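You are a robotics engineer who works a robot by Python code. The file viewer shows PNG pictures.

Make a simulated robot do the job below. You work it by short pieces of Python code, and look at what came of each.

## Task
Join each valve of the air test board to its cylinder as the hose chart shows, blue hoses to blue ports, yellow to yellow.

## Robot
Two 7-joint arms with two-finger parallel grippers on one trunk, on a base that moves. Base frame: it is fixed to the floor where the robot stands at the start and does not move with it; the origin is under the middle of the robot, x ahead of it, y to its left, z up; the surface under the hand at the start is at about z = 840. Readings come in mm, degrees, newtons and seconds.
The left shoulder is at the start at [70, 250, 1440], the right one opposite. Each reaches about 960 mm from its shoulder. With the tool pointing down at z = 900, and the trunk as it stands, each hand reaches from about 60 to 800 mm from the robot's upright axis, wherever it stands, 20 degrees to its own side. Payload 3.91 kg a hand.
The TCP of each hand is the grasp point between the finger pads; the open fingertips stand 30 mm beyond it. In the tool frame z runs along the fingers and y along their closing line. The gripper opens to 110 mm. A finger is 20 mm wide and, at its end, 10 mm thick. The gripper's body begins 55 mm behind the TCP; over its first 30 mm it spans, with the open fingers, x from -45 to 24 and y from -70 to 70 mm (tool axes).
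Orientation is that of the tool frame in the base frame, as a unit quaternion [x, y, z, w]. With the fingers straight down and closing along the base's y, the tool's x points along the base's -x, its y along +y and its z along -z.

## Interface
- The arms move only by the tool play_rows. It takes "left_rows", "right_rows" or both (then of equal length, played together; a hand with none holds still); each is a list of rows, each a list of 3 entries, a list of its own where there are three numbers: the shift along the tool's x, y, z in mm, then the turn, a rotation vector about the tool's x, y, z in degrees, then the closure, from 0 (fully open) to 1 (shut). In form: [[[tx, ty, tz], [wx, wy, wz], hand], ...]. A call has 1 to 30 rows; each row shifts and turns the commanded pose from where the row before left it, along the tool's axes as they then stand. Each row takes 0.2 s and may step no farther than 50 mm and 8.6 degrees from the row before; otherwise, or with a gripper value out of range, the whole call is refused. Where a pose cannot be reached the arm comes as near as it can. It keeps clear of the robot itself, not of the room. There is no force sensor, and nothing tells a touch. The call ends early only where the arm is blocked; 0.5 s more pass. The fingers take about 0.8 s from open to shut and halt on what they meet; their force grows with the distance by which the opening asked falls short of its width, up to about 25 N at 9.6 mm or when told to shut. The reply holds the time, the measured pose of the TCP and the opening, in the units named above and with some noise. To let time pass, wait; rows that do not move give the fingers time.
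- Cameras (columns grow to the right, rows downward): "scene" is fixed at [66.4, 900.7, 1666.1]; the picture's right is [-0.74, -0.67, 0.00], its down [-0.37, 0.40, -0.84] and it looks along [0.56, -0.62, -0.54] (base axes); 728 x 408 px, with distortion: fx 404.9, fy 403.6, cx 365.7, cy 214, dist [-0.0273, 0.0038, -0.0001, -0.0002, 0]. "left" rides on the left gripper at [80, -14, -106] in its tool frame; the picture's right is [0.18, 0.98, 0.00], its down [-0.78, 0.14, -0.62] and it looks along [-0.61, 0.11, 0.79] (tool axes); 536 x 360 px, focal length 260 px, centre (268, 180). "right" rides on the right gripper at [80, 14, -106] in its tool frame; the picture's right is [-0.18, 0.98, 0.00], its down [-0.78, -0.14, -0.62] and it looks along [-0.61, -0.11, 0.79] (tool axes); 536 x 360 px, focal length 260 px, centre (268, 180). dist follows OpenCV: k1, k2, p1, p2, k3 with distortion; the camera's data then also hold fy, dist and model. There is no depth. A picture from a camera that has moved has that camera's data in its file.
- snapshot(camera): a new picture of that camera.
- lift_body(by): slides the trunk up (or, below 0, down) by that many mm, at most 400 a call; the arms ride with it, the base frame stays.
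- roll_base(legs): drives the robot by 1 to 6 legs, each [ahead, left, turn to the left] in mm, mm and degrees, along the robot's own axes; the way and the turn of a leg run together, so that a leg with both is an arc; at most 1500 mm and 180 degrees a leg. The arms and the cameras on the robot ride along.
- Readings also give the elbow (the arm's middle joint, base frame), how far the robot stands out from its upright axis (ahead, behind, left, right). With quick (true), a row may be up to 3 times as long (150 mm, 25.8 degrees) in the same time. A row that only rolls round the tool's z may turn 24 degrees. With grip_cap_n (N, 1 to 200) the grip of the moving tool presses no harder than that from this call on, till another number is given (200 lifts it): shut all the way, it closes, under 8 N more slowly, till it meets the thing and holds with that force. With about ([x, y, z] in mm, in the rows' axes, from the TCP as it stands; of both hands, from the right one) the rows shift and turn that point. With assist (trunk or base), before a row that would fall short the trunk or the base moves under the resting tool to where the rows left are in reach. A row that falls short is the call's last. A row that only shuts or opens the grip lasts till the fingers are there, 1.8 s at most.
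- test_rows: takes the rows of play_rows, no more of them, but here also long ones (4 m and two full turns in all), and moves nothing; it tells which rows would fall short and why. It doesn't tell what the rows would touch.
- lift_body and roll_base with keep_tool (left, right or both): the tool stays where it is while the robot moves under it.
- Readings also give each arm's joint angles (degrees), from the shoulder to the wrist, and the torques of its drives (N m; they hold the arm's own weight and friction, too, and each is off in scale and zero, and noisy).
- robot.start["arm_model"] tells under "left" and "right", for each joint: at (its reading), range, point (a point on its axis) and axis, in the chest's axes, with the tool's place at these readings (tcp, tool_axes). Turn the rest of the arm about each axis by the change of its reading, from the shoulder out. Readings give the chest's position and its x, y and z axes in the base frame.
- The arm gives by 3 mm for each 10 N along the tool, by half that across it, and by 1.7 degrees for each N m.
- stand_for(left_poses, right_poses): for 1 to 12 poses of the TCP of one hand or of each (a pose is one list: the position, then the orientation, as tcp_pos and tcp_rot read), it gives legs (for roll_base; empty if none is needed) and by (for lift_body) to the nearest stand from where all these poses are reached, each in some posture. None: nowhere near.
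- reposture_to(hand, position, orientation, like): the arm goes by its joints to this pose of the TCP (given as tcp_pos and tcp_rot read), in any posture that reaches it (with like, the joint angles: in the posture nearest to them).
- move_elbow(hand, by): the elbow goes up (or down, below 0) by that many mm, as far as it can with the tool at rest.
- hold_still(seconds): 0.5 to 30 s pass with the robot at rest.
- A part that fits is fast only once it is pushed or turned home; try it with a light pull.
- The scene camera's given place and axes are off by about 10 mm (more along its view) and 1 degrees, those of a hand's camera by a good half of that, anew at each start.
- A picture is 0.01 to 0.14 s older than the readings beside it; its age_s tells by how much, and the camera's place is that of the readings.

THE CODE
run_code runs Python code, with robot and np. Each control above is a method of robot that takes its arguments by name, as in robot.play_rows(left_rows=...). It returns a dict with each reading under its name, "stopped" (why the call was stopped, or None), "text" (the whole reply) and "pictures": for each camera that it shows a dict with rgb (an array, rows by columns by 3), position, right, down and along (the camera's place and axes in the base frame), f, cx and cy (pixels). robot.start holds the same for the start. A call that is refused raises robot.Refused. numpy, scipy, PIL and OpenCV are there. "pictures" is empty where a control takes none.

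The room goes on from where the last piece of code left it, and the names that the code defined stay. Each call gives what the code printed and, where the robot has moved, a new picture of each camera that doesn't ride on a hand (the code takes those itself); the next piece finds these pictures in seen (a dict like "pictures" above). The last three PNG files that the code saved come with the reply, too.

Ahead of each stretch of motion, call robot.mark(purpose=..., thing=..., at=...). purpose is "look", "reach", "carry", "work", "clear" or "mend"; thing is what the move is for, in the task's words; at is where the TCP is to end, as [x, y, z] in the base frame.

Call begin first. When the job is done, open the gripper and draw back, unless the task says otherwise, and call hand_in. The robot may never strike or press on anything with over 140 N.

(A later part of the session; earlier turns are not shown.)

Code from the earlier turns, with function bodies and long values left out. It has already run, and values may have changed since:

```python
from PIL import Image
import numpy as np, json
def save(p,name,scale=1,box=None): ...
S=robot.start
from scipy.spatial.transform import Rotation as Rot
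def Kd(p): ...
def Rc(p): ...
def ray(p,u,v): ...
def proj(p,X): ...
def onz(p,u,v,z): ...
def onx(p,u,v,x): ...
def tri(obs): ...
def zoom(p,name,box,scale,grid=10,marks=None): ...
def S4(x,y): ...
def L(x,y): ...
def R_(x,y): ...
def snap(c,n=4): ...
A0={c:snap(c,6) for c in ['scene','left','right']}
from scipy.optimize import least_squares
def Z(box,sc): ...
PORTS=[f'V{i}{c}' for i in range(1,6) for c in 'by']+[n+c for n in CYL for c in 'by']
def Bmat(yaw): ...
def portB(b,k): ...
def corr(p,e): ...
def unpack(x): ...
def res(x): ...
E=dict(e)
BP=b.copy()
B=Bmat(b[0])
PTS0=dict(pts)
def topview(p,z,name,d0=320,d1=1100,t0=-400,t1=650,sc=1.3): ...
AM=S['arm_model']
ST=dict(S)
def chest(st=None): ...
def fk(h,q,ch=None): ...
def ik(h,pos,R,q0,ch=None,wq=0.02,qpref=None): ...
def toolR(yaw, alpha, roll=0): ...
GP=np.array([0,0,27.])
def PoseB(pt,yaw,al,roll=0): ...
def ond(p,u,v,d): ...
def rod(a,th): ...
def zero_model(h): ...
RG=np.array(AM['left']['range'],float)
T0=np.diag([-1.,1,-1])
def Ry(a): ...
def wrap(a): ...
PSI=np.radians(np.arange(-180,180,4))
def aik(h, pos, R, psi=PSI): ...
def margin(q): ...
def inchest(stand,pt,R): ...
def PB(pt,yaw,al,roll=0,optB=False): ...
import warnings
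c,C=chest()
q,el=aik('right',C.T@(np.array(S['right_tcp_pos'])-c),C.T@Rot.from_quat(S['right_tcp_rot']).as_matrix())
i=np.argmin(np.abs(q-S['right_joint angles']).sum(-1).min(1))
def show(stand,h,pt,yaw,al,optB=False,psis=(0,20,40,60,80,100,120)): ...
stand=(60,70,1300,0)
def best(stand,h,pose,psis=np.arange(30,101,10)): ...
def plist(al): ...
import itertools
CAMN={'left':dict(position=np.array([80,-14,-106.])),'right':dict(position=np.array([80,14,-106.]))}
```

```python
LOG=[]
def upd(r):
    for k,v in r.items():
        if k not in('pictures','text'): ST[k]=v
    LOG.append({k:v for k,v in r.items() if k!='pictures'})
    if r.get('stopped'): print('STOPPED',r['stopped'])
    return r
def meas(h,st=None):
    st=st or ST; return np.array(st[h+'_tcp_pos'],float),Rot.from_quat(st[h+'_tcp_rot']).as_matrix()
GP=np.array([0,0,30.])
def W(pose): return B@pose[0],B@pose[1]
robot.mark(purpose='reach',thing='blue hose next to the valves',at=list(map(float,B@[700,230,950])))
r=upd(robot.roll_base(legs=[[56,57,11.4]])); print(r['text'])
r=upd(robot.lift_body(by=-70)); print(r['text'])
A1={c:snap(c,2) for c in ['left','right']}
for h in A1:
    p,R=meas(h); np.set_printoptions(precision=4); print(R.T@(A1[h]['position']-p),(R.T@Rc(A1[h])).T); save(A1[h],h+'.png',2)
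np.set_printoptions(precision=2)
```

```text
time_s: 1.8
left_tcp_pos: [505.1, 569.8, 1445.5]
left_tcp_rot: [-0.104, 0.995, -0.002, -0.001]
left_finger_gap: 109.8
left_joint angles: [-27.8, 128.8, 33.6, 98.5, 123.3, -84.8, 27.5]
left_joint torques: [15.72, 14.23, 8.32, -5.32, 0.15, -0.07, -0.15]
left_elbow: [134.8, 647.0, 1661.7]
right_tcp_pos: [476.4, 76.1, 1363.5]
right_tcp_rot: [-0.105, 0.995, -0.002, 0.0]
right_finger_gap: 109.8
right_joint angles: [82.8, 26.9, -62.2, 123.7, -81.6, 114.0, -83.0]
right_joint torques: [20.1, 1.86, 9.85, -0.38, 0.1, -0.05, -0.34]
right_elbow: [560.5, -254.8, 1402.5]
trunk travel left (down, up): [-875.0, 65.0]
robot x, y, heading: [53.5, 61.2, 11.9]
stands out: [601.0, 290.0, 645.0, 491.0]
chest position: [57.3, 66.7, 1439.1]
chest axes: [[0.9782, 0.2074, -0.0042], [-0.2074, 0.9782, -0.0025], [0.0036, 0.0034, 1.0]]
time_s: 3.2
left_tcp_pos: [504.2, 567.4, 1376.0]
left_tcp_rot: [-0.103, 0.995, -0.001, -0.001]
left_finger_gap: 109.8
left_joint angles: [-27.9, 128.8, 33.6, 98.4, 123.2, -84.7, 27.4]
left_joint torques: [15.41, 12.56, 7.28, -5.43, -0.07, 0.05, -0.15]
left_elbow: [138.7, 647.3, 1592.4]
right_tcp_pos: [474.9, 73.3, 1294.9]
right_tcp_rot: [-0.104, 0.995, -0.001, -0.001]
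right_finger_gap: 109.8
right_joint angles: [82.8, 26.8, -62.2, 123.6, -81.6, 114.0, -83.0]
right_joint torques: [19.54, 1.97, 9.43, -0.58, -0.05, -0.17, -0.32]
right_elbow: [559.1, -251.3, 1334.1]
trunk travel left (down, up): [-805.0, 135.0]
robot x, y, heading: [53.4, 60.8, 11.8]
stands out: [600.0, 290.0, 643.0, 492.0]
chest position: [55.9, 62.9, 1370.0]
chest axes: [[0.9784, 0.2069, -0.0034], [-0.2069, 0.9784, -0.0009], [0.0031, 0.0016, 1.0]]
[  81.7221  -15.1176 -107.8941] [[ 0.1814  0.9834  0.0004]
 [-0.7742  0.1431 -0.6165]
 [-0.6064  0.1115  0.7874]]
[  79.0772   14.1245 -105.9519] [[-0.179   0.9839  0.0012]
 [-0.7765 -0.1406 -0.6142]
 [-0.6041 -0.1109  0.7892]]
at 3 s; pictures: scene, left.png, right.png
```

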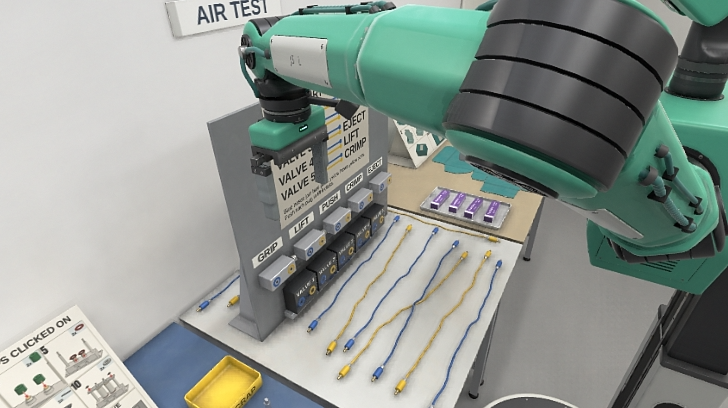

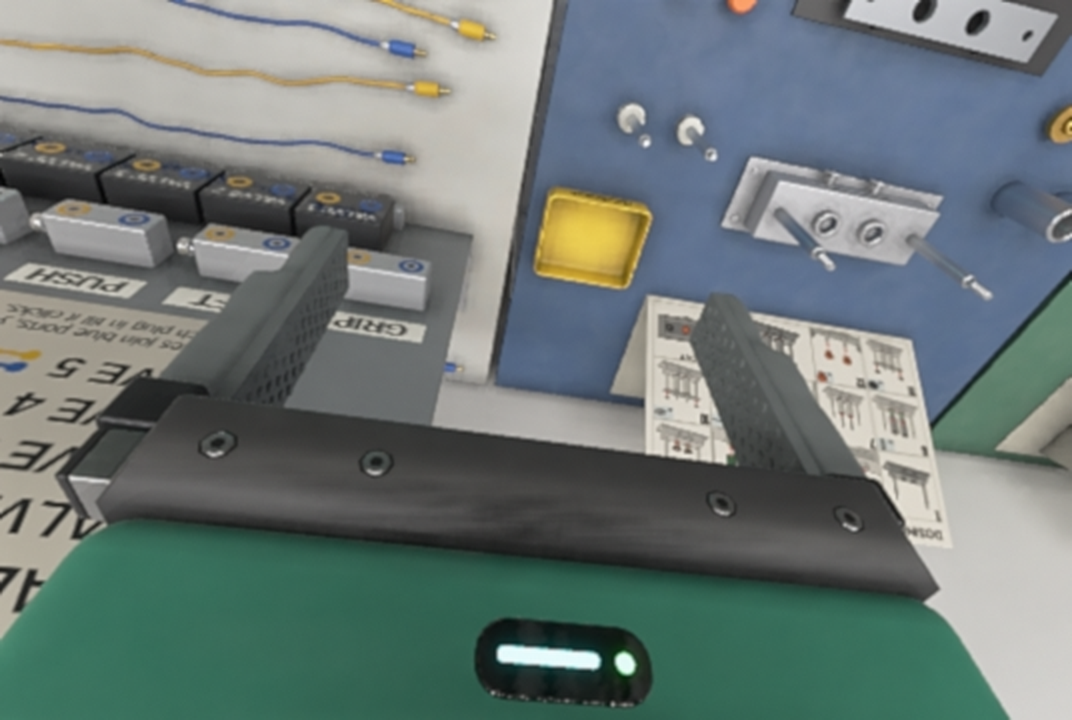

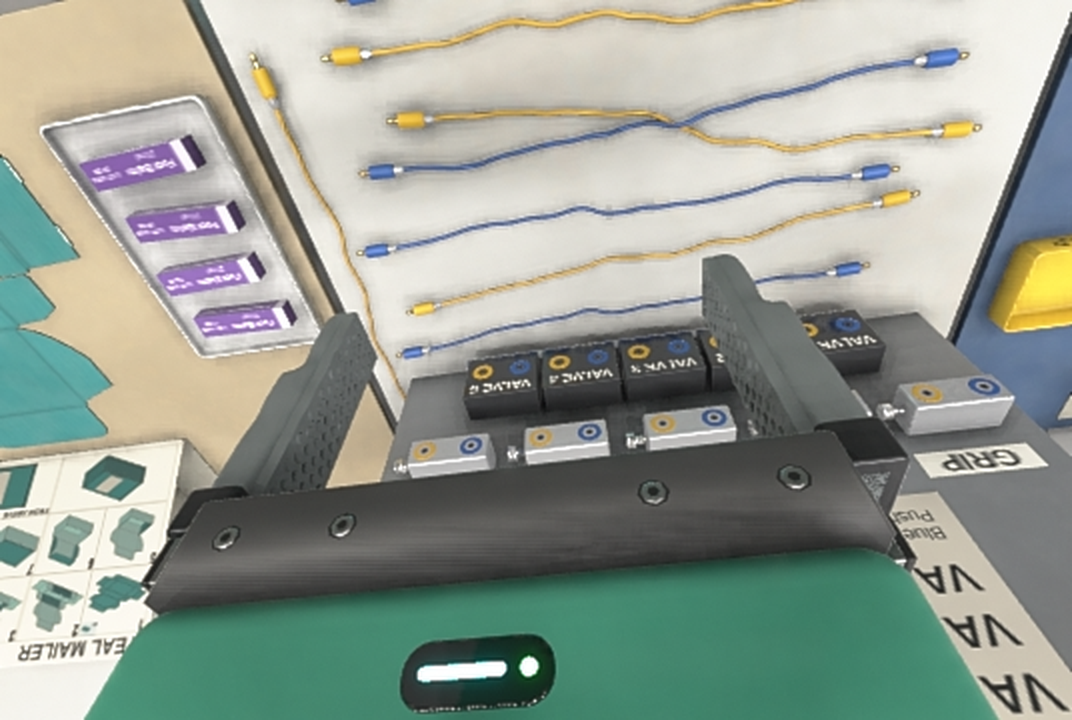

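```python
def stand_now():
    c,C=chest(); x,y,hd=ST['robot x, y, heading']; cb=B.T@c; return (cb[0],cb[1],cb[2],hd-BP[0])
stand=stand_now(); print(stand)
def PB(pt,yaw,al,roll=0,back=0):
    R=toolR(yaw,al,roll); return np.array(pt,float)-R@(GP+[0,0,back]),R
hovL=PB([700,300,846],80,45,back=130); hovR=PB([740,-246,846],-50,45,back=130)
QT={}
for h,p in [('left',hovL),('right',hovR)]:
    q,el=aik(h,*inchest(stand,*p),np.radians([40,60,80])); print(h,p[0]); print(np.round(q[:,0])); QT[h]=q[1,0]
    q0=np.array(ST[h+'_joint angles'])
    for s in np.linspace(0,1,11):
        pos,R,pts_=fk(h,q0+(QT[h]-q0)*s); print('  ',np.round(B.T@pos),np.round(B.T@R[:,2],1),'wrist',np.round(B.T@pts_[5]),'elbow',np.round(B.T@pts_[3]))
import inspect
print([m for m in dir(robot) if not m.startswith('_')])
# gripper body extents from the pictures
for h,pp in [('left',[(190,397),(102,493),(937,588),(62,480)]),('right',[(203,503),(835,433),(147,598),(900,548)])]:
    cam=corr(CAMN[h],E[h]); print([onx(cam,x/2,y/2,24) for x,y in pp])
```

```text
(np.float64(67.42722349802118), np.float64(50.34669335068491), np.float64(1370.0), np.float64(0.17591956752120197))
left [680.35 188.58 959.14]
[[  41.    6.  -55.   73.   -4. -120.  -64.]
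 [  51.   11.  -73.   73.   19. -119.  -50.]
 [  63.   13.  -91.   73.   39. -113.  -38.]]
   [ 603.  452. 1380.] [ 0.  0. -1.] wrist [ 602.  452. 1570.] elbow [ 265.  605. 1592.]
   [ 575.  581. 1349.] [ 0.  0. -1.] wrist [ 573.  573. 1538.] elbow [ 211.  653. 1541.]
   [ 534.  673. 1283.] [-0.  0. -1.] wrist [ 541.  664. 1472.] elbow [ 171.  684. 1473.]
   [ 497.  720. 1191.] [-0.1  0.  -1. ] wrist [ 520.  714. 1379.] elbow [ 150.  699. 1394.]
   [ 477.  720. 1090.] [-0.2  0.  -1. ] wrist [ 521.  719. 1275.] elbow [ 153.  695. 1311.]
   [479. 679. 997.] [-0.3  0.  -0.9] wrist [ 543.  677. 1176.] elbow [ 177.  673. 1233.]
   [503. 606. 925.] [-0.4  0.1 -0.9] wrist [ 581.  593. 1098.] elbow [ 220.  634. 1169.]
   [543. 514. 884.] [-0.4  0.2 -0.9] wrist [ 624.  476. 1052.] elbow [ 276.  580. 1124.]
   [592. 410. 877.] [-0.3  0.4 -0.9] wrist [ 658.  339. 1041.] elbow [ 337.  514. 1102.]
   [641. 301. 903.] [-0.2  0.6 -0.8] wrist [ 671.  195. 1058.] elbow [ 396.  439. 1104.]
   [680. 189. 959.] [ 0.1  0.7 -0.7] wrist [ 657.   56. 1094.] elbow [ 444.  358. 1128.]
right [ 667.28 -159.33  959.14]
[[  28.   20.  -48.   96.  -12. -103.  -92.]
 [  42.   28.  -67.   96.    5. -104.  -76.]
 [  58.   31.  -89.   96.   21. -101.  -61.]]
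   [ 475.  -27. 1297.] [ 0. -0. -1.] wrist [ 474.  -27. 1487.] elbow [ 498. -363. 1334.]
   [ 450.   41. 1289.] [-0.3  0.3 -0.9] wrist [ 500.  -26. 1460.] elbow [ 494. -364. 1308.]
   [ 442.   99. 1311.] [-0.4  0.7 -0.6] wrist [ 523.  -26. 1429.] elbow [ 488. -364. 1282.]
   [ 466.  140. 1348.] [-0.4  0.9 -0.2] wrist [ 544.  -27. 1395.] elbow [ 481. -365. 1257.]
   [ 526.  157. 1376.] [-0.2  1.   0.1] wrist [ 562.  -29. 1358.] elbow [ 472. -365. 1232.]
   [ 610.  147. 1373.] [0.2 0.9 0.3] wrist [ 576.  -31. 1318.] elbow [ 461. -366. 1208.]
   [ 696.  111. 1329.] [0.6 0.8 0.3] wrist [ 586.  -35. 1276.] elbow [ 448. -366. 1185.]
   [ 757.   52. 1246.] [0.9 0.5 0.1] wrist [ 591.  -39. 1232.] elbow [ 433. -367. 1163.]
   [ 775.  -19. 1141.] [ 1.   0.1 -0.2] wrist [ 593.  -44. 1187.] elbow [ 418. -367. 1142.]
   [ 743.  -93. 1037.] [ 0.8 -0.2 -0.5] wrist [ 589.  -50. 1141.] elbow [ 400. -368. 1123.]
   [ 668. -159.  960.] [ 0.5 -0.5 -0.7] wrist [ 581.  -57. 1094.] elbow [ 381. -368. 1104.]
['Refused', 'start']
[array([ 24.  , -50.38, -56.9 ]), array([ 24.  , -51.46, -72.46]), array([ 24.  ,  46.45, -73.47]), array([ 24.  , -56.11, -71.39])]
[array([ 24.  , -50.97, -54.72]), array([ 24.  ,  49.13, -54.84]), array([ 24.  , -50.54, -70.94]), array([ 24.  ,  48.31, -73.47])]
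at 3 s; pictures: none, as the robot has not moved
```

```python
from scipy.spatial.transform import Slerp
from scipy.ndimage import gaussian_filter1d
CMD={h:meas(h) for h in ['left','right']}   # commanded pose, base frame
GAP={'left':110.,'right':110.}
def toB(pose): return B.T@pose[0],B.T@pose[1]
def dense(h,wps,v,w,smooth):
    P_=[CMD[h][0]];R__=[CMD[h][1]];G=[GAP[h]];T=[0.]
    for wp in wps:
        p,R=W(wp[0]); g=wp[1] if len(wp)>1 and wp[1] is not None else G[-1]; vv=wp[2] if len(wp)>2 else v
        dt=max(np.linalg.norm(p-P_[-1])/vv,np.degrees(Rot.from_matrix(R__[-1].T@R).magnitude())/w,0.02)
        P_.append(p);R__.append(R);G.append(g);T.append(T[-1]+dt)
    dt=0.02; pad=3*smooth; ts=np.arange(-pad,T[-1]+pad+dt,dt); tc=np.clip(ts,0,T[-1])
    Pp=np.stack([np.interp(tc,T,np.array(P_)[:,i]) for i in range(3)],-1); Q=Slerp(T,Rot.from_matrix(np.array(R__)))(tc).as_quat()
    for i in range(1,len(Q)):
        if Q[i]@Q[i-1]<0: Q[i]*=-1
    Gg=np.interp(tc,T,G)
    if smooth>0:
        Pp=gaussian_filter1d(Pp,smooth/dt,axis=0,mode='nearest'); Q=gaussian_filter1d(Q,smooth/dt,axis=0,mode='nearest')
        k=int(1.5*smooth/dt); Pp,Q,Gg=Pp[k:len(Pp)-k],Q[k:len(Q)-k],Gg[k:len(Gg)-k]
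    Pp[-1]=P_[-1]; Q[-1]=Rot.from_matrix(R__[-1]).as_quat(); Gg[-1]=G[-1]
    return Pp,Q,Gg,len(Pp)*dt
def plan(left=None,right=None,v=200,w=36,smooth=0.15):
    D={h:dense(h,wp,v,w,smooth) for h,wp in(('left',left),('right',right)) if wp}
    n=max(1,int(np.ceil(max(d[3] for d in D.values())/0.2))); out={}
    for h,(Pp,Q,Gg,_) in D.items():
        idx=np.round(np.linspace(0,len(Pp)-1,n+1)).astype(int)[1:]
        out[h]=[(Pp[i],Rot.from_quat(Q[i]).as_matrix(),Gg[i]) for i in idx]
    return out
def rows_of(h,seq,start=None):
    p,R=start or CMD[h]; rows=[]
    for p2,R2,g in seq:
        rows.append([(R.T@(p2-p)).tolist(),np.degrees(Rot.from_matrix(R.T@R2).as_rotvec()).tolist(),float(np.clip(1-g/110,0,1))]); p,R=p2,R2
    return rows
def test(pl):
    n=len(next(iter(pl.values()))); k=int(np.ceil(n/30))
    sub={h:[s[i] for i in sorted(set(list(range(k-1,n,k))+[n-1]))] for h,s in pl.items()}
    r=robot.test_rows(**{h+'_rows':rows_of(h,s) for h,s in sub.items()}); print(n,'rows:',r['text']); return r
def err(h):
    p,R=meas(h); return B.T@(p-CMD[h][0]),np.degrees(B.T@Rot.from_matrix(R@CMD[h][1].T).as_rotvec())
def status(hs=('left','right')):
    for h in hs:
        e_=err(h); p,R=toB(CMD[h]); print(h,'t=%.1f'%ST['time_s'],'gp',np.round(p+R@GP,1),'err',np.round(e_[0],1),np.round(e_[1],1),'gap',ST[h+'_finger_gap'],'q',np.round(ST[h+'_joint angles']).astype(int))
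def play(pl,quiet=False,**kw):
    n=len(next(iter(pl.values()))); k=int(np.ceil(n/30)); cuts=np.linspace(0,n,k+1).astype(int)
    for a,b_ in zip(cuts[:-1],cuts[1:]):
        r=upd(robot.play_rows(**{h+'_rows':rows_of(h,s[a:b_]) for h,s in pl.items()},**kw))
        for h,s in pl.items(): CMD[h]=s[b_-1][:2]; GAP[h]=s[b_-1][2]
        extra=[ln for ln in r['text'].split('\n') if ln.split(':')[0] not in ST]
        if extra: print(extra)
        if r.get('stopped'):
            status(pl.keys()); raise RuntimeError('stopped: '+str(r['stopped']))
    if not quiet: status(pl.keys())
    return r
def mark(purpose,thing,pose): robot.mark(purpose=purpose,thing=thing,at=[float(round(x,1)) for x in W(pose)[0]])
hovR0=PB([655,-250,846],-50,50,back=170)
q,el=aik('right',*inchest(stand,*hovR0),np.radians([60])); qt=q[0,0]; print(qt)
q0=np.array(ST['right_joint angles'])
for s_ in np.linspace(0,1,11):
    pos,R,pts_=fk('right',q0+(qt-q0)*s_); print('  ',np.round(B.T@pos),end='')
mark('reach','right plug of the blue hose next to the valves',hovR0)
p,R=W(hovR0)
r=upd(robot.reposture_to(hand='right',position=p.tolist(),orientation=Rot.from_matrix(R).as_quat().tolist(),like=qt.tolist())); print(r['text'])
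CMD['right']=(p,R); status()
A2={'right':snap('right',2)}; save(A2['right'],'r.png',2)
hovL=PB([715,300,846],68,50,back=110); hovR=PB([755,-246,846],-45,45,back=110)
pl=plan(left=[(PB([640,330,1100],120,80,back=30),),(hovL,70)]); 
print(np.round(Rot.from_matrix(toB(CMD['left'])[1].T@toolR(180,90)).as_rotvec(degrees=True)))
test(pl)
```

```text
[  39.71   33.11  -68.4   115.     11.48 -115.44  -70.09]
   [ 475.  -27. 1297.]   [ 437.   39. 1288.]   [ 415.   94. 1313.]   [ 427.  132. 1355.]   [ 477.  147. 1387.]   [ 553.  137. 1388.]   [ 632.  104. 1345.]   [ 685.   51. 1261.]   [ 693.  -15. 1158.]   [ 652.  -86. 1062.]   [ 573. -152. 1000.]time_s: 9.4
left_tcp_pos: [503.7, 568.1, 1376.1]
left_tcp_rot: [-0.103, 0.995, -0.001, -0.001]
left_finger_gap: 109.8
left_joint angles: [-28.0, 128.8, 33.6, 98.3, 123.3, -84.8, 27.3]
left_joint torques: [15.77, 13.2, 7.87, -5.72, 0.02, -0.05, -0.22]
left_elbow: [140.4, 646.4, 1592.8]
right_tcp_pos: [591.2, -33.4, 1000.8]
right_tcp_rot: [0.888, -0.308, 0.323, 0.109]
right_finger_gap: 109.8
right_joint angles: [41.6, 34.1, -70.8, 116.1, 13.3, -115.4, -67.6]
right_joint torques: [16.84, 4.0, 8.77, 6.1, -0.42, -0.35, -0.39]
right_elbow: [440.0, -325.1, 1119.0]
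trunk travel left (down, up): [-805.0, 135.0]
robot x, y, heading: [53.4, 60.8, 11.8]
stands out: [600.0, 290.0, 642.0, 536.0]
chest position: [56.4, 63.0, 1369.1]
chest axes: [[0.9784, 0.2069, -0.0032], [-0.2069, 0.9784, -0.0007], [0.003, 0.0014, 1.0]]
left t=9.4 gp [ 608.1  454.1 1346. ] err [-0.3  0.8  0.1] [0. 0. 0.] gap 109.8 q [-28 129  34  98 123 -85  27]
right t=9.4 gp [ 584.8 -166.3  976.2] err [-0.  -0.3  1.6] [ 0.3 -0.2  0.2] gap 109.8 q [  42   34  -71  116   13 -115  -68]
[-0. -0.  0.]
20 rows: left hand would fall short: row 12, 13, 14, 15, 16, 17, 18, 19, 20 (row 12: joint 1, 2 at its end (1 is at the shoulder); short by 22.0 mm and 5.0 degrees; another posture of the arm reaches the last pose; with assist the robot looks for a place from which the rows are in reach)
at 9 s; pictures: scene, r.png
```

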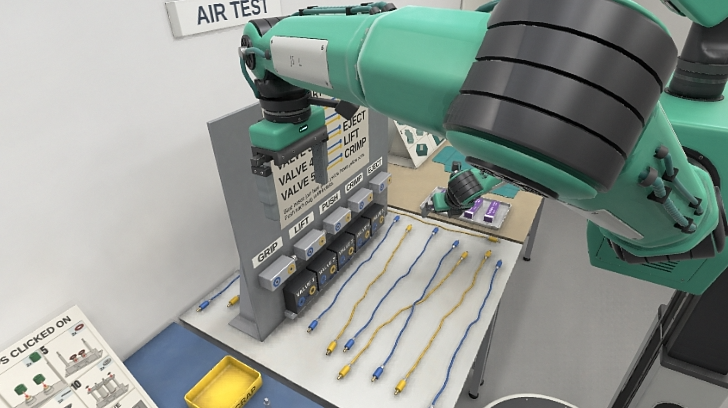

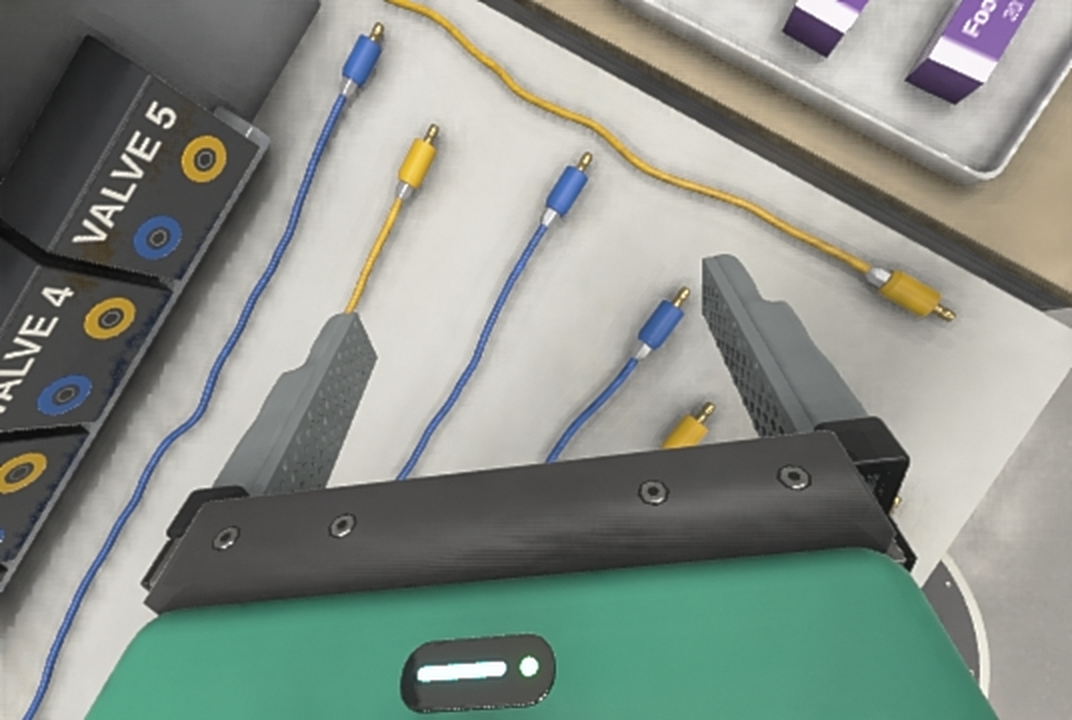

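```python
hovL0=PB([730,330,846],55,58,back=230)
q,el=aik('left',*inchest(stand,*hovL0),np.radians([60,70,80])); print(hovL0[0],np.round(q[:,0])); qt=q[1,0]
q0=np.array(ST['left_joint angles'])
for s_ in np.linspace(0,1,11):
    pos,R,pts_=fk('left',q0+(qt-q0)*s_); print('  ',np.round(B.T@pos),np.round(B.T@R[:,2],1),'wrist',np.round(B.T@pts_[5]),'elbow',np.round(B.T@pts_[3]))
zoom(A2['right'],'a.png',(60,0,310,190),5.5,10)
zoom(A2['right'],'b.png',(290,110,500,230),6.5,10)
```

```text
[ 650.97  217.14 1066.49] [[  53.   26.  -65.  103.   28. -117.  -70.]
 [  61.   28.  -75.  103.   37. -113.  -62.]
 [  69.   30.  -85.  103.   45. -108.  -56.]]
   [ 603.  452. 1378.] [ 0. -0. -1.] wrist [ 603.  453. 1568.] elbow [ 266.  605. 1591.]
   [ 570.  555. 1352.] [ 0.  0. -1.] wrist [ 569.  548. 1542.] elbow [ 212.  647. 1552.]
   [ 532.  626. 1301.] [-0.  0. -1.] wrist [ 538.  617. 1491.] elbow [ 172.  677. 1496.]
   [ 503.  660. 1232.] [-0.1  0.  -1. ] wrist [ 519.  653. 1422.] elbow [ 151.  695. 1430.]
   [ 492.  657. 1158.] [-0.1  0.  -1. ] wrist [ 518.  654. 1346.] elbow [ 150.  699. 1359.]
   [ 500.  622. 1091.] [-0.2  0.  -1. ] wrist [ 535.  619. 1277.] elbow [ 171.  690. 1292.]
   [ 524.  562. 1040.] [-0.2  0.1 -1. ] wrist [ 563.  552. 1226.] elbow [ 211.  668. 1236.]
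   [ 559.  485. 1012.] [-0.2  0.1 -1. ] wrist [ 593.  460. 1198.] elbow [ 265.  634. 1195.]
   [ 596.  398. 1009.] [-0.1  0.2 -1. ] wrist [ 613.  353. 1193.] elbow [ 328.  589. 1175.]
   [ 629.  307. 1029.] [ 0.1  0.3 -0.9] wrist [ 614.  241. 1206.] elbow [ 391.  535. 1176.]
   [ 651.  217. 1066.] [ 0.3  0.4 -0.8] wrist [ 593.  135. 1227.] elbow [ 448.  474. 1198.]
at 9 s; pictures: a.png, b.png
```

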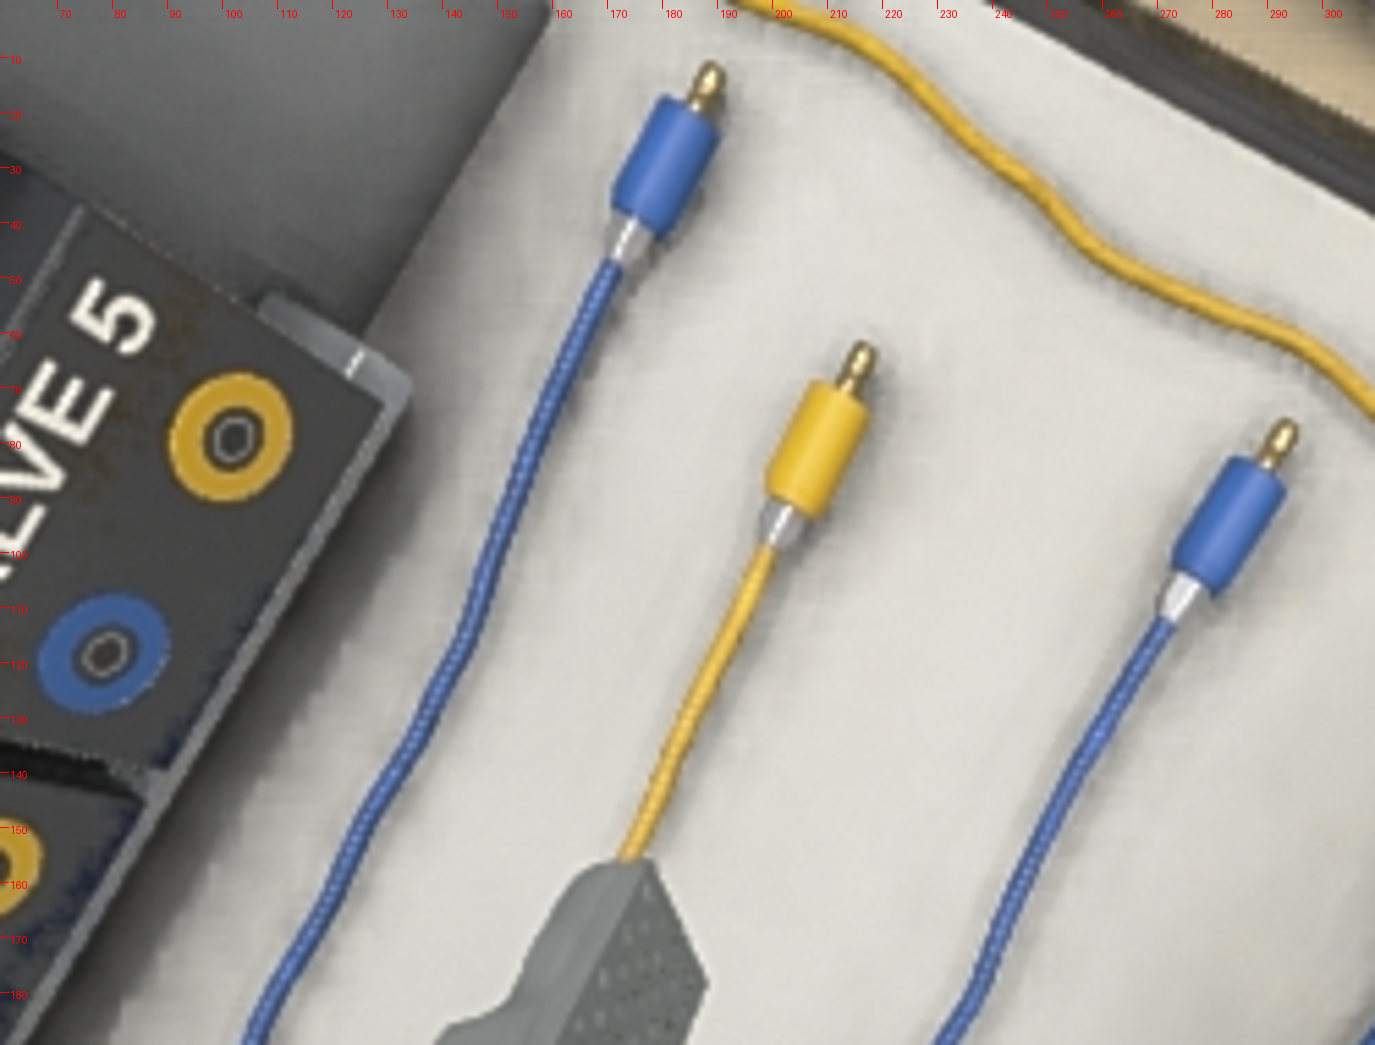

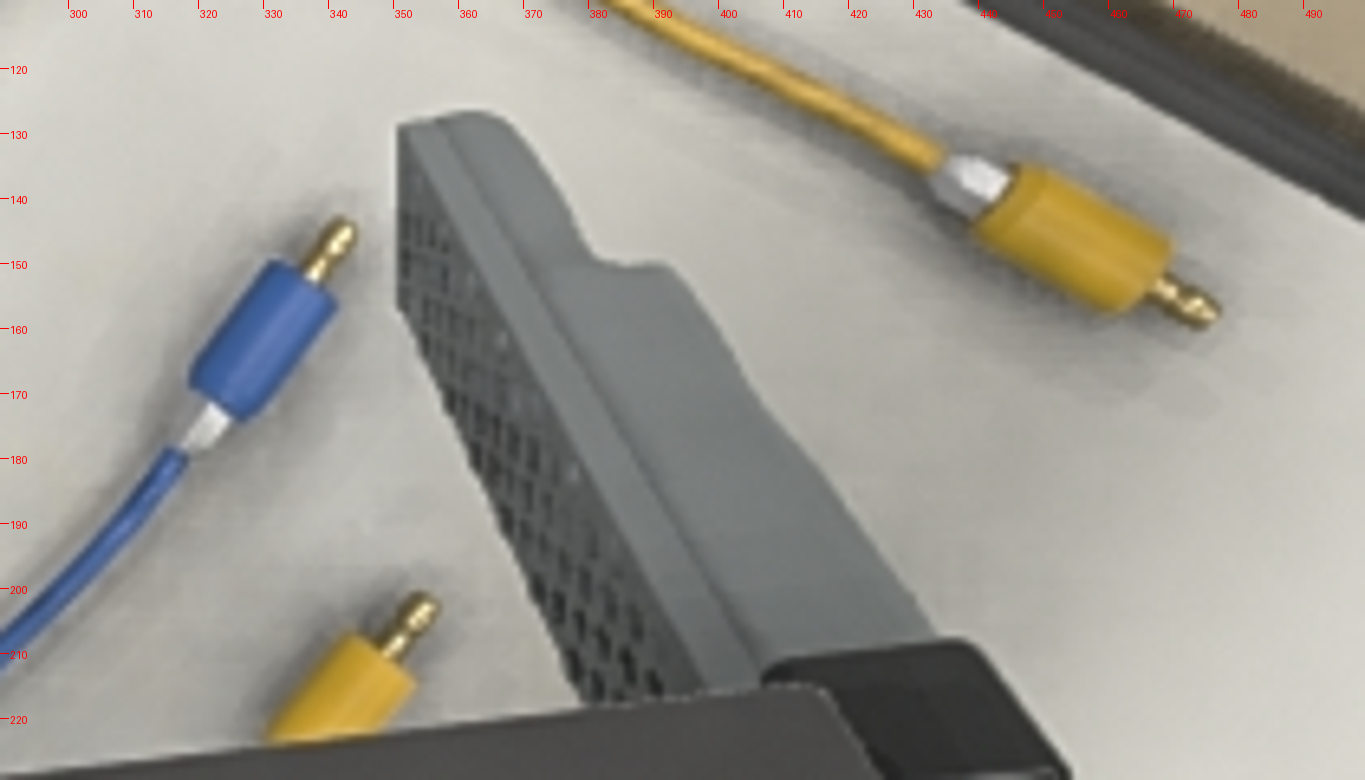

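```python
mark('reach','left plug of the blue hose next to the valves',hovL0)
p,R=W(hovL0)
r=upd(robot.reposture_to(hand='left',position=p.tolist(),orientation=Rot.from_matrix(R).as_quat().tolist(),like=qt.tolist()))
CMD['left']=(p,R); status()
A3={c:snap(c,2) for c in ['left','right','scene']}; save(A3['left'],'l.png',2.5)
for h in ['left','right']:
    for nm,(p,R) in dict(meas=meas(h),cmd=CMD[h]).items():
        np.set_printoptions(precision=4); print(h,nm,R.T@(A3[h]['position']-p),(R.T@Rc(A3[h])).T.ravel())
print(A2['right']['position'],A3['right']['position'],A2['right']['along'],A3['right']['along'])
np.set_printoptions(precision=2)
```

```text
left t=14.8 gp [ 660.1  230.2 1041.1] err [0.7 0.5 0.2] [-0.1  0.1 -0. ] gap 109.8 q [  60   28  -74  104   37 -114  -62]
right t=14.8 gp [ 584.8 -166.3  976.2] err [ 0.  -0.6 -0.3] [ 0.3 -0.2  0.2] gap 109.8 q [  42   34  -72  116   14 -115  -67]
left meas [  79.0371  -13.969  -105.814 ] [ 0.1802  0.9837 -0.0007 -0.7761  0.1417 -0.6146 -0.6044  0.1113  0.7889]
left cmd [  80.1838  -13.5165 -105.3201] [ 0.1794  0.9838  0.0004 -0.7745  0.1415 -0.6167 -0.6068  0.1103  0.7872]
right meas [  79.0827   14.7414 -106.6911] [-0.1764  0.9843 -0.0007 -0.7765 -0.1396 -0.6145 -0.605  -0.1078  0.789 ]
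right cmd [  79.5003   15.8776 -105.8546] [-0.1767  0.9842  0.0055 -0.7751 -0.1357 -0.6172 -0.6068 -0.1133  0.7869]
[ 577.1  -41.4 1131.7] [ 575.7  -41.1 1131.4] [ 0.1043  0.0652 -0.9924] [ 0.1025  0.0634 -0.9928]
at 15 s; pictures: scene, l.png
```

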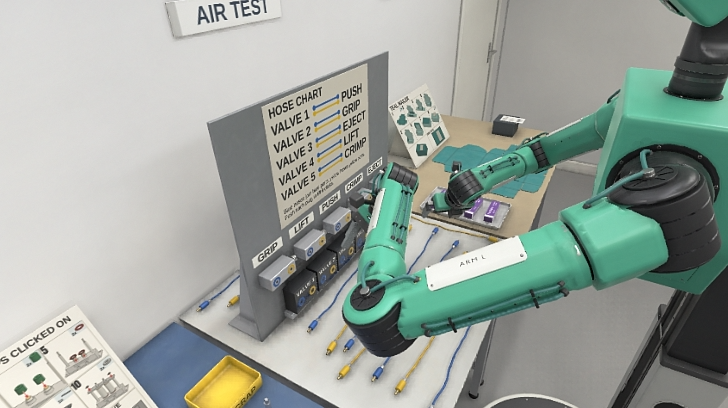

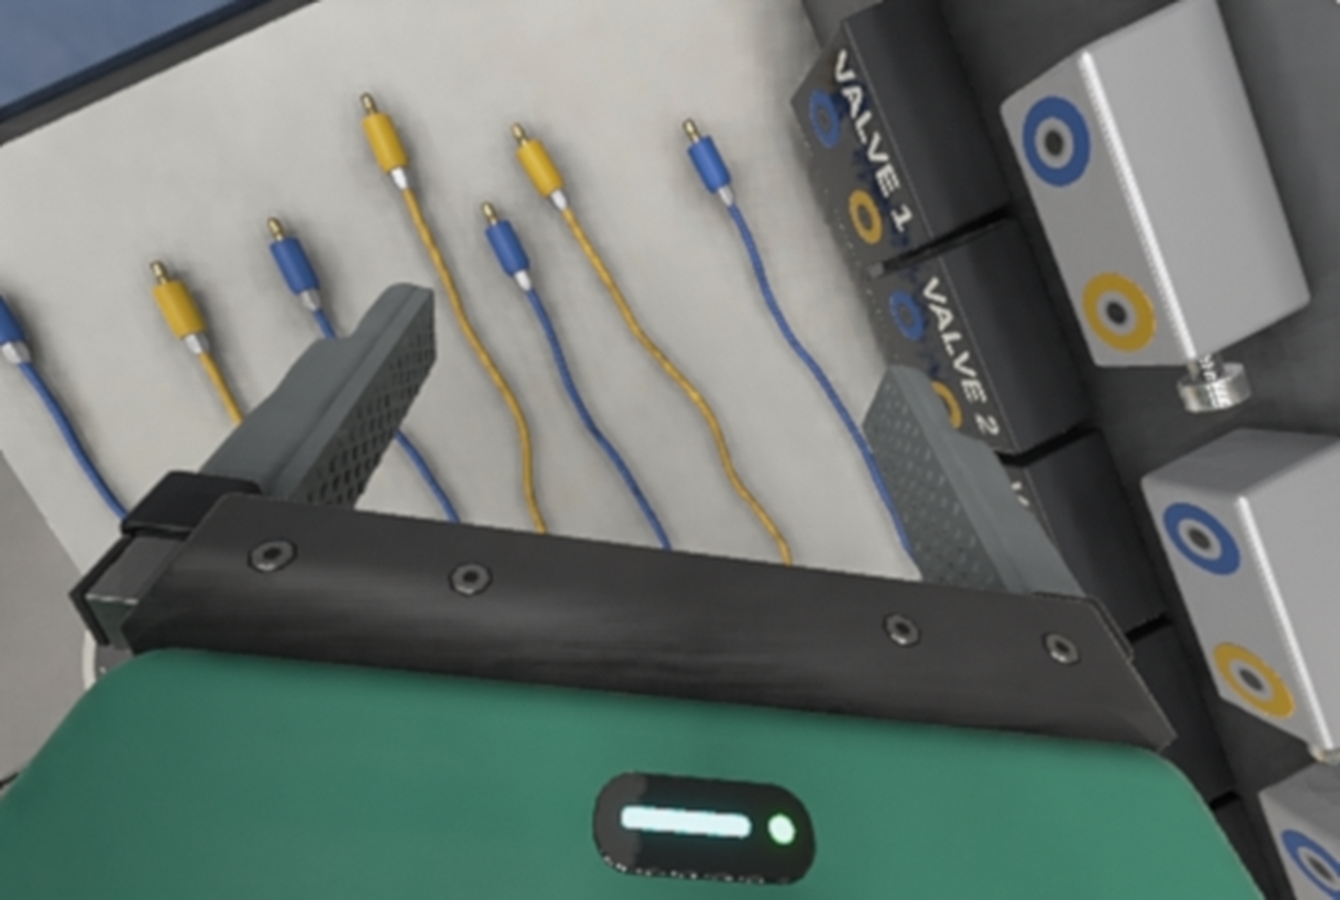

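```python
from scipy.ndimage import map_coordinates, gaussian_filter
from scipy.spatial import ConvexHull
def mountR(sg):
    y=np.radians(10.27); t=np.radians(38.1)
    rt=np.array([sg*np.sin(y),np.cos(y),0]); al=np.array([-np.sin(t)*np.cos(y),sg*np.sin(t)*np.sin(y),np.cos(t)]); return np.array([rt,np.cross(al,rt),al]).T
MN={'left':(np.array([80,-14,-106.]),mountR(1)),'right':(np.array([80,14,-106.]),mountR(-1))}
def rv(x): return Rot.from_rotvec(np.radians(x)).as_matrix()
def mount(h,e=None):
    e=E[h] if e is None else e; p,R=MN[h]; return p+R@e[:3],R@rv(e[3:6])
def mkview(p,st=None,cmd=None):
    h=p['cam']; v=dict(h=h,rgb=np.asarray(p['rgb'],float),ports={},plugs={},dx=np.zeros(6))
    if h=='scene': v['p']=p; return v
    U,_,Vt=np.linalg.svd(Rc(p)); R=U@Vt@MN[h][1].T; ps=[(p['position']-R@MN[h][0],R)]
    if st is not None: ps.append(meas(h,st)); v['gap']=st[h+'_finger_gap']
    if cmd is not None: ps.append(cmd); v['cmd']=toB(cmd)
    v['tool']=toB((np.mean([x[0] for x in ps],0),Rot.from_matrix(np.array([x[1] for x in ps])).mean().as_matrix())); return v
def vtool(v,dx=None):
    dx=v['dx'] if dx is None else dx; return v['tool'][0]+dx[:3],rv(dx[3:])@v['tool'][1]
def vcam(v,e=None,dx=None):
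    if v['h']=='scene':
        q=corr(v['p'],E['scene'] if e is None else e); return (B.T@q['position'],B.T@Rc(q),'s')
    p,R=vtool(v,dx); mp,mR=mount(v['h'],e); return (p+R@mp,R@mR,'h')
CX,CY=267.5,179.5
def pj(cam,X):
    q=(np.asarray(X,float)-cam[0])@cam[1]; x=q[...,0]/q[...,2]; y=q[...,1]/q[...,2]
    if cam[2]=='s':
        r2=x*x+y*y; f=1-0.0273*r2+0.0038*r2*r2; return np.stack([404.9*x*f+365.2,403.6*y*f+213.5],-1)
    return np.stack([259.7*x+CX,259.7*y+CY],-1)
def bp(cam,uv,axis,val):
    if cam[2]=='s':
        x,y=(uv[0]-365.2)/404.9,(uv[1]-213.5)/403.6; x0,y0=x,y
        for i in range(5): r2=x*x+y*y; f=1-0.0273*r2+0.0038*r2*r2; x,y=x0/f,y0/f
    else: x,y=(uv[0]-CX)/259.7,(uv[1]-CY)/259.7
    r=cam[1]@[x,y,1]; return cam[0]+r*(val-cam[0][axis])/r[axis]
def cness(v,c):
    im=v['rgb']; return (im[...,2]-im[...,0]) if c=='b' else ((im[...,0]+im[...,1])/2-im[...,2])
def edges(M,pts,nrm,span=3.5):
    s=np.arange(-span,span+.01,.25); Q=pts[:,None]+nrm[:,None]*s[None,:,None]
    pr=map_coordinates(M,[Q[...,1],Q[...,0]],order=1,mode='nearest'); g=-gaussian_filter1d(pr,2,axis=1,order=1,mode='nearest')*4
    k=g.argmax(1); pk=g.max(1); w=np.clip(g-0.4*pk[:,None],0,None)*(np.abs(s[None]-s[k][:,None])<2.1)
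    off=(w*s).sum(1)/(w.sum(1)+1e-9); ok=(k>1)&(k<len(s)-2)&(pts[:,0]>3)&(pts[:,1]>3)&(pts[:,0]<M.shape[1]-4)&(pts[:,1]<M.shape[0]-4)
    return pts+nrm*off[:,None],pk*ok
BM=np.array([0.,792,71,895,98,48,792,79,1020,128,52,838])
def port(k,b=None):
    b=BM if b is None else b; p=portB(b,k); p[0]-=np.radians(b[0])*(p[1]-71); return p
RR=15.
def fitport(v,k,cam=None,search=6):
    cam=cam or vcam(v); c=port(k).copy(); M=cness(v,k[-1]); th=np.linspace(0,2*np.pi,72,endpoint=False); ring=np.stack([0*th,np.cos(th),np.sin(th)],-1)
    if ((c-cam[0])@cam[1])[2]<20: return None
    uv=pj(cam,c)
    if not(5<uv[0]<M.shape[1]-5 and 5<uv[1]<M.shape[0]-5): return None
    p0=pj(cam,c+ring*11.5); sh=np.array([(a,b_) for a in range(-search,search+1) for b_ in range(-search,search+1)],float); Q=p0[None]+sh[:,None]
    sc_=map_coordinates(M,[Q[...,1],Q[...,0]],order=1).mean(1); s0=sh[sc_.argmax()]
    if sc_.max()<14: return None
    x=np.array([*s0,0.])
    for it in range(3):
        pts=pj(cam,c+ring*(RR+x[2]))+x[:2]; tg=np.roll(pts,-1,0)-np.roll(pts,1,0); n=np.stack([tg[:,1],-tg[:,0]],-1); n/=np.linalg.norm(n,axis=1)[:,None]
        n*=np.sign(((pts-pts.mean(0))*n).sum(1))[:,None]
        ep,pk=edges(M,pts,n,3); ok=pk>max(4,0.35*np.percentile(pk,80))
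        if ok.sum()<30: return None
        f=lambda x:np.r_[((pj(cam,c+ring*(RR+x[2]))+x[:2]-ep)*n).sum(1)[ok],x[2]*.5]
        s=least_squares(f,x,loss='cauchy',f_scale=.35); x=s.x
    inl=(np.abs(s.fun[:-1])<.6)
    return dict(uv=uv+x[:2],r=RR+x[2],n=int(inl.sum()),sh=x[:2],rms=float(np.sqrt(np.mean(s.fun[:-1][inl]**2))) if inl.any() else 9)
def findports(v,search=6,verbose=True,nmin=50):
    v['ports']={}
    for k in PORTS:
        f=fitport(v,k,search=search)
        if f and f['n']>=nmin:
            v['ports'][k]=f['uv']
            if verbose: print(f"{k}:sh{np.round(f['sh'],1)} r{f['r']:.1f} n{f['n']}",end='; ')
    if verbose: print()
PR,PLn=8.,26.
def plug_outline(cam,c,a,r=None,L=None):
    r=r or PR; L=L or PLn; u=np.cross(a,[0.01,0.02,1]); u/=np.linalg.norm(u); w_=np.cross(a,u); th=np.linspace(0,2*np.pi,48,endpoint=False); ring=np.cos(th)[:,None]*u+np.sin(th)[:,None]*w_
    return pj(cam,np.r_[c+a*L/2+ring*r,c-a*L/2+ring*r,c-a*(L/2+1.5)+ring*(r-2)])
def hull_samples(uv,step=1.):
    H=uv[ConvexHull(uv).vertices]; H2=np.roll(H,-1,0); d=H2-H; ln=np.linalg.norm(d,axis=1); cs=np.r_[0,np.cumsum(ln)]
    s=np.arange(0,cs[-1],step); i=np.searchsorted(cs,s,side='right')-1; pts=H[i]+d[i]*((s-cs[i])/ln[i])[:,None]; n=np.stack([d[i,1],-d[i,0]],-1)/ln[i][:,None]; return pts,n
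def dirv(yaw,pitch=0): y,p=np.radians(yaw),np.radians(pitch); return np.array([np.cos(y)*np.cos(p),np.sin(y)*np.cos(p),np.sin(p)])
def fitplug(v,col,c,yaw,search=6,size=False,cam=None):
    cam=cam or vcam(v); M=cness(v,col); c=np.array(c,float); uv=pj(cam,c)
    if ((c-cam[0])@cam[1])[2]<20 or not(8<uv[0]<M.shape[1]-8 and 8<uv[1]<M.shape[0]-8): return None
    a=dirv(yaw); u=np.cross(a,[0,0,1]); g=np.array([c+a*i+u*j for i in np.linspace(-12,12,9) for j in np.linspace(-7,7,7)]); p0=pj(cam,g)
    sh=np.array([(i,j) for i in range(-search,search+1) for j in range(-search,search+1)],float); Q=p0[None]+sh[:,None]
    sc_=map_coordinates(M,[Q[...,1],Q[...,0]],order=1).mean(1)
    if sc_.max()<30: return None
    c=bp(cam,uv+sh[sc_.argmax()],2,c[2]); x=np.array([c[0],c[1],yaw,PR,PLn])
    ol=lambda x:plug_outline(cam,np.array([x[0],x[1],c[2]]),dirv(x[2]),x[3],x[4])
    for it in range(4):
        pts,n=hull_samples(ol(x),.7); ep,pk=edges(M,pts,n,3); ok=pk>max(5,0.4*np.percentile(pk,80))
        if ok.sum()<15: return None
        f=lambda x:np.r_[((ol(x)@n[ok].T).max(0)-(ep*n).sum(1)[ok]),(x[3:]-[PR,PLn])*(.3 if size else 4)]
        s=least_squares(f,x,loss='cauchy',f_scale=.4,diff_step=None,x_scale=[1,1,3,1,1]); x=s.x
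    c=np.array([x[0],x[1],c[2]]); return dict(c=c,yaw=x[2],r=x[3],L=x[4],uv=pj(cam,c),q=(np.abs(s.fun[:-2])<.7).sum()/len(pts))
HC=dict(h1='b',h2='y',h3='b',h4='y',h5='b',h6='y',h7='b',h8='y',h9='b',h10='y')
PG={k:dict(c=PTS0[k].copy(),yaw=90 if k[-1]=='L' else -90 if k[-1]=='R' else 180) for k in PTS0 if k[0]=='h'}
PG['h7L']=dict(c=np.array([392,386,846.]),yaw=90)
lg={round(x['time_s'],1):x for x in LOG}
VW=[mkview(A0['scene']),mkview(A0['left'],S),mkview(A0['right'],S),mkview(A1['left'],LOG[1]),mkview(A1['right'],LOG[1]),mkview(A2['right'],LOG[2]),mkview(A3['right'],LOG[3]),mkview(A3['left'],LOG[3],CMD['left'])]
for v in VW:
    print(v['h']); findports(v,search=4 if v is not VW[-1] else 9)
    for k in PG:
        f=fitplug(v,HC[k[:-1]],PG[k]['c'],PG[k]['yaw'],size=True)
        if f and f['q']>.6:
            v['plugs'][k]=f; print(f"{k}:{np.round(f['c'][:2],1)} y{f['yaw']:.0f} r{f['r']:.1f} L{f['L']:.1f} q{f['q']:.2f}",end='; ')
    print()
```

```text
scene
V1b:sh[0.4 0.7] r13.9 n62; V1y:sh[0.5 0.5] r13.5 n64; V2b:sh[0.4 0.6] r13.8 n70; V2y:sh[0.4 0.6] r13.9 n70; V3b:sh[0.4 0.6] r14.2 n67; V3y:sh[0.5 0.6] r14.4 n72; V4b:sh[0.4 0.6] r14.6 n64; V4y:sh[0.5 0.6] r14.8 n71; V5b:sh[0.3 0.6] r16.3 n50; V5y:sh[0.3 0.7] r15.2 n68; GRIPb:sh[0.4 0.8] r13.0 n66; GRIPy:sh[0.5 0.7] r13.2 n72; LIFTb:sh[0.5 0.7] r13.3 n72; LIFTy:sh[0.3 0.6] r13.3 n64; PUSHb:sh[0.4 0.7] r13.6 n65; PUSHy:sh[0.3 0.8] r13.5 n72; CRIMPb:sh[0.4 0.7] r13.9 n72; CRIMPy:sh[0.3 0.6] r14.3 n72; EJECTb:sh[0.6 0.6] r14.6 n60; EJECTy:sh[-0.   0.6] r13.0 n51; 
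h10L:[992.3 344.2] y97 r6.6 L19.4 q1.00; h1L:[745.3 306.2] y95 r6.4 L17.7 q1.00; h1R:[ 778.8 -247. ] y-81 r7.0 L11.6 q1.00; h2L:[664.2 340.7] y96 r6.6 L18.5 q1.00; h2R:[ 714.6 -212.7] y-84 r6.9 L10.9 q1.00; h3L:[630.6 312.1] y92 r6.5 L17.8 q1.00; h3R:[ 628.4 -244. ] y-88 r6.8 L11.7 q1.00; h4L:[599.6 383.9] y85 r6.5 L20.9 q1.00; h4R:[ 497.5 -159. ] y-98 r6.6 L12.7 q1.00; h5L:[530.3 349.1] y89 r6.8 L18.2 q1.00; h5R:[ 541.8 -204.8] y-92 r6.5 L11.1 q1.00; h6L:[469.9 354.1] y86 r6.7 L19.0 q1.00; h6R:[ 433.8 -201.2] y-95 r6.3 L13.0 q1.00; h7R:[ 390.6 -169.1] y-88 r6.4 L11.4 q1.00; h8F:[ 442.1 -285. ] y175 r6.5 L21.5 q1.00; h9L:[1052.1  397.5] y100 r6.4 L19.8 q1.00; 
left
V1b:sh[-0.   1.3] r14.3 n69; V1y:sh[0.1 1.2] r14.6 n62; V2b:sh[-0.1  1.3] r14.9 n60; V2y:sh[0.1 1.2] r14.6 n65; V3b:sh[-1.   1.7] r17.1 n68; V3y:sh[0.1 1.3] r14.3 n61; V4b:sh[-1.5  1.8] r17.0 n67; V4y:sh[0.  1.3] r14.6 n63; V5b:sh[0.5 1.3] r16.1 n59; V5y:sh[-0.2  1.4] r15.0 n63; GRIPb:sh[0.2 1.3] r13.0 n61; GRIPy:sh[0.2 1.2] r13.3 n61; LIFTb:sh[0.2 1.4] r13.1 n58; LIFTy:sh[0.3 1.2] r13.2 n64; PUSHb:sh[0.2 1.4] r13.2 n60; CRIMPb:sh[0.1 1.3] r13.2 n55; CRIMPy:sh[0.  1.4] r13.5 n52; EJECTb:sh[0.  1.4] r13.6 n62; 
h1L:[751.2 306.2] y107 r6.5 L22.7 q0.88; h1R:[ 786.7 -251.1] y-87 r6.3 L16.7 q1.00; h2L:[669.4 340.5] y102 r6.0 L22.6 q1.00; h2R:[ 721.4 -215.5] y-85 r5.9 L18.6 q1.00; h3L:[635.8 312.1] y104 r6.0 L22.5 q0.89; h3R:[ 634.6 -246.1] y-91 r6.4 L17.6 q1.00; h4L:[604.7 383.3] y82 r5.1 L22.6 q1.00; 
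right
V1b:sh[0.7 0.4] r13.3 n62; V1y:sh[0.7 0.3] r13.1 n64; V2b:sh[0.6 0.4] r13.4 n61; V2y:sh[0.6 0.3] r13.4 n72; V3b:sh[0.7 0.4] r13.3 n65; V5b:sh[0.6 0.4] r13.9 n72; V5y:sh[0.6 0.4] r13.9 n72; LIFTb:sh[0.8 0.3] r12.4 n60; LIFTy:sh[0.7 0.2] r12.6 n64; PUSHb:sh[0.7 0.3] r12.7 n70; CRIMPy:sh[0.6 0.3] r13.2 n72; EJECTb:sh[0.7 0.3] r13.3 n72; EJECTy:sh[0.7 0.3] r13.4 n72; 
h1L:[748.5 307.5] y97 r6.1 L20.0 q1.00; h1R:[ 784.  -247.4] y-104 r5.7 L22.3 q1.00; h2L:[666.7 341.5] y96 r6.3 L19.3 q1.00; h2R:[ 719.2 -211.9] y-83 r4.8 L22.3 q1.00; h3L:[633.  314.4] y95 r-5.3 L18.2 q1.00; h3R:[ 632.9 -242.8] y-91 r6.0 L21.5 q1.00; h4R:[ 501.7 -158.6] y-101 r5.9 L23.2 q1.00; h5R:[ 546.2 -205.5] y-102 r6.1 L22.9 q1.00; h6R:[ 437.9 -200.4] y-100 r6.0 L22.8 q1.00; h7R:[ 394.4 -168.8] y-97 r6.3 L23.0 q1.00; h8F:[ 446.4 -288. ] y187 r6.0 L22.0 q1.00; 
left
V1b:sh[0.6 1.6] r13.4 n53; V1y:sh[0.6 1.6] r14.1 n62; V2b:sh[-0.1  1.7] r14.4 n54; V2y:sh[0.6 1.4] r13.6 n59; V3b:sh[1.8 1.7] r15.4 n66; V3y:sh[0.2 1.5] r13.7 n54; V4b:sh[0.2 1.5] r14.7 n52; V4y:sh[0.2 1.4] r14.0 n55; GRIPb:sh[0.8 1.7] r12.8 n61; LIFTb:sh[0.7 1.6] r12.5 n52; PUSHb:sh[0.5 1.6] r12.5 n51; 
h1L:[751.8 307.2] y92 r6.4 L21.1 q0.98; h2L:[669.1 342.1] y136 r0.0 L24.5 q0.66; h3L:[636.  313.4] y95 r6.2 L21.9 q1.00; h4L:[605.  385.2] y96 r5.9 L23.1 q0.90; h9L:[1063.1  402.4] y61 r6.1 L10.8 q1.00; 
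right
V1b:sh[0.8 0.4] r13.3 n68; V3b:sh[1.  0.4] r13.5 n64; V3y:sh[0.9 0.3] r13.7 n72; V4b:sh[1.  0.4] r13.7 n65; V4y:sh[1.  0.3] r13.9 n72; V5b:sh[1.1 0.4] r13.7 n70; V5y:sh[1.1 0.3] r13.6 n72; GRIPb:sh[0.9 0.5] r12.2 n62; GRIPy:sh[0.9 0.3] r12.5 n68; PUSHb:sh[1.  0.2] r12.9 n72; PUSHy:sh[1.  0.2] r13.0 n72; CRIMPb:sh[1.1 0.2] r13.0 n72; CRIMPy:sh[1.2 0.1] r13.0 n72; EJECTb:sh[1.3 0.2] r12.9 n72; EJECTy:sh[1.4 0.2] r13.1 n72; 
h1L:[748.6 309.1] y110 r-3.8 L21.1 q0.98; h1R:[ 784.  -245.5] y-83 r6.1 L20.3 q1.00; h2L:[667.1 342.3] y96 r6.5 L20.1 q1.00; h2R:[ 719.1 -210.4] y-80 r5.0 L22.2 q1.00; h3L:[633.5 315.3] y96 r-5.4 L18.9 q0.92; h3R:[ 632.7 -241.1] y-93 r6.3 L20.7 q1.00; h4L:[602.7 386.8] y86 r-5.4 L17.6 q1.00; h4R:[ 502.1 -156.9] y-99 r6.5 L22.1 q1.00; h5L:[533.  350.6] y86 r6.3 L20.0 q1.00; h5R:[ 546.4 -203.8] y-96 r6.5 L21.2 q1.00; h6R:[ 438.5 -198.7] y-93 r6.5 L21.6 q1.00; h8F:[ 446.6 -285.4] y184 r5.4 L23.3 q1.00; 
right
V4b:sh[3.2 6.2] r12.4 n72; V4y:sh[3.  6.7] r12.4 n72; V5b:sh[2.7 7.3] r12.4 n72; V5y:sh[2.5 7.9] r12.3 n72; 
h1R:[ 775.3 -241.6] y-88 r6.5 L22.2 q1.00; h2R:[ 711.9 -206.7] y-84 r6.2 L22.8 q1.00; h3R:[ 627.2 -237.9] y-96 r-5.2 L21.8 q0.84; h4R:[ 498.  -156.6] y-95 r6.6 L18.5 q0.71; h5R:[ 542.1 -200.4] y-94 r6.3 L23.0 q1.00; h8F:[ 442.2 -281.7] y181 r6.8 L21.2 q0.94; 
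right
V4b:sh[3.7 7.5] r12.4 n72; V4y:sh[3.4 8.1] r12.3 n72; V5b:sh[2.9 8.8] r12.3 n72; V5y:sh[2.5 9.4] r12.3 n72; 
h1R:[ 774.7 -240.2] y-87 r6.4 L22.3 q1.00; h2R:[ 711.3 -205.4] y-85 r6.2 L22.7 q1.00; h3R:[ 626.8 -236.1] y-91 r6.5 L22.2 q1.00; h5R:[ 541.8 -199.2] y-94 r6.4 L22.9 q1.00; h8F:[ 441.8 -280.7] y182 r6.8 L21.3 q0.95; 
left
V1b:sh[-5.5  1.8] r12.5 n62; V1y:sh[-5.5  1.6] r12.7 n68; V2b:sh[-5.2  1.5] r12.7 n62; LIFTb:sh[-9.7  2.2] r11.9 n72; LIFTy:sh[-9.4  1.8] r11.9 n72; PUSHb:sh[-8.8  1.4] r12.0 n72; PUSHy:sh[-8.5  1.4] r12.0 n72; 
h1L:[741.8 306.4] y96 r6.0 L22.5 q1.00; h2L:[660.9 341. ] y95 r6.4 L21.9 q1.00; h3L:[627.6 312.7] y92 r6.4 L22.2 q1.00; h4L:[597.2 384.5] y89 r-5.5 L20.2 q0.89; h5L:[528.  349.4] y88 r6.6 L21.8 q1.00; h6L:[467.9 354.4] y88 r6.6 L22.0 q1.00;
at 15 s; pictures: none, as the robot has not moved
```

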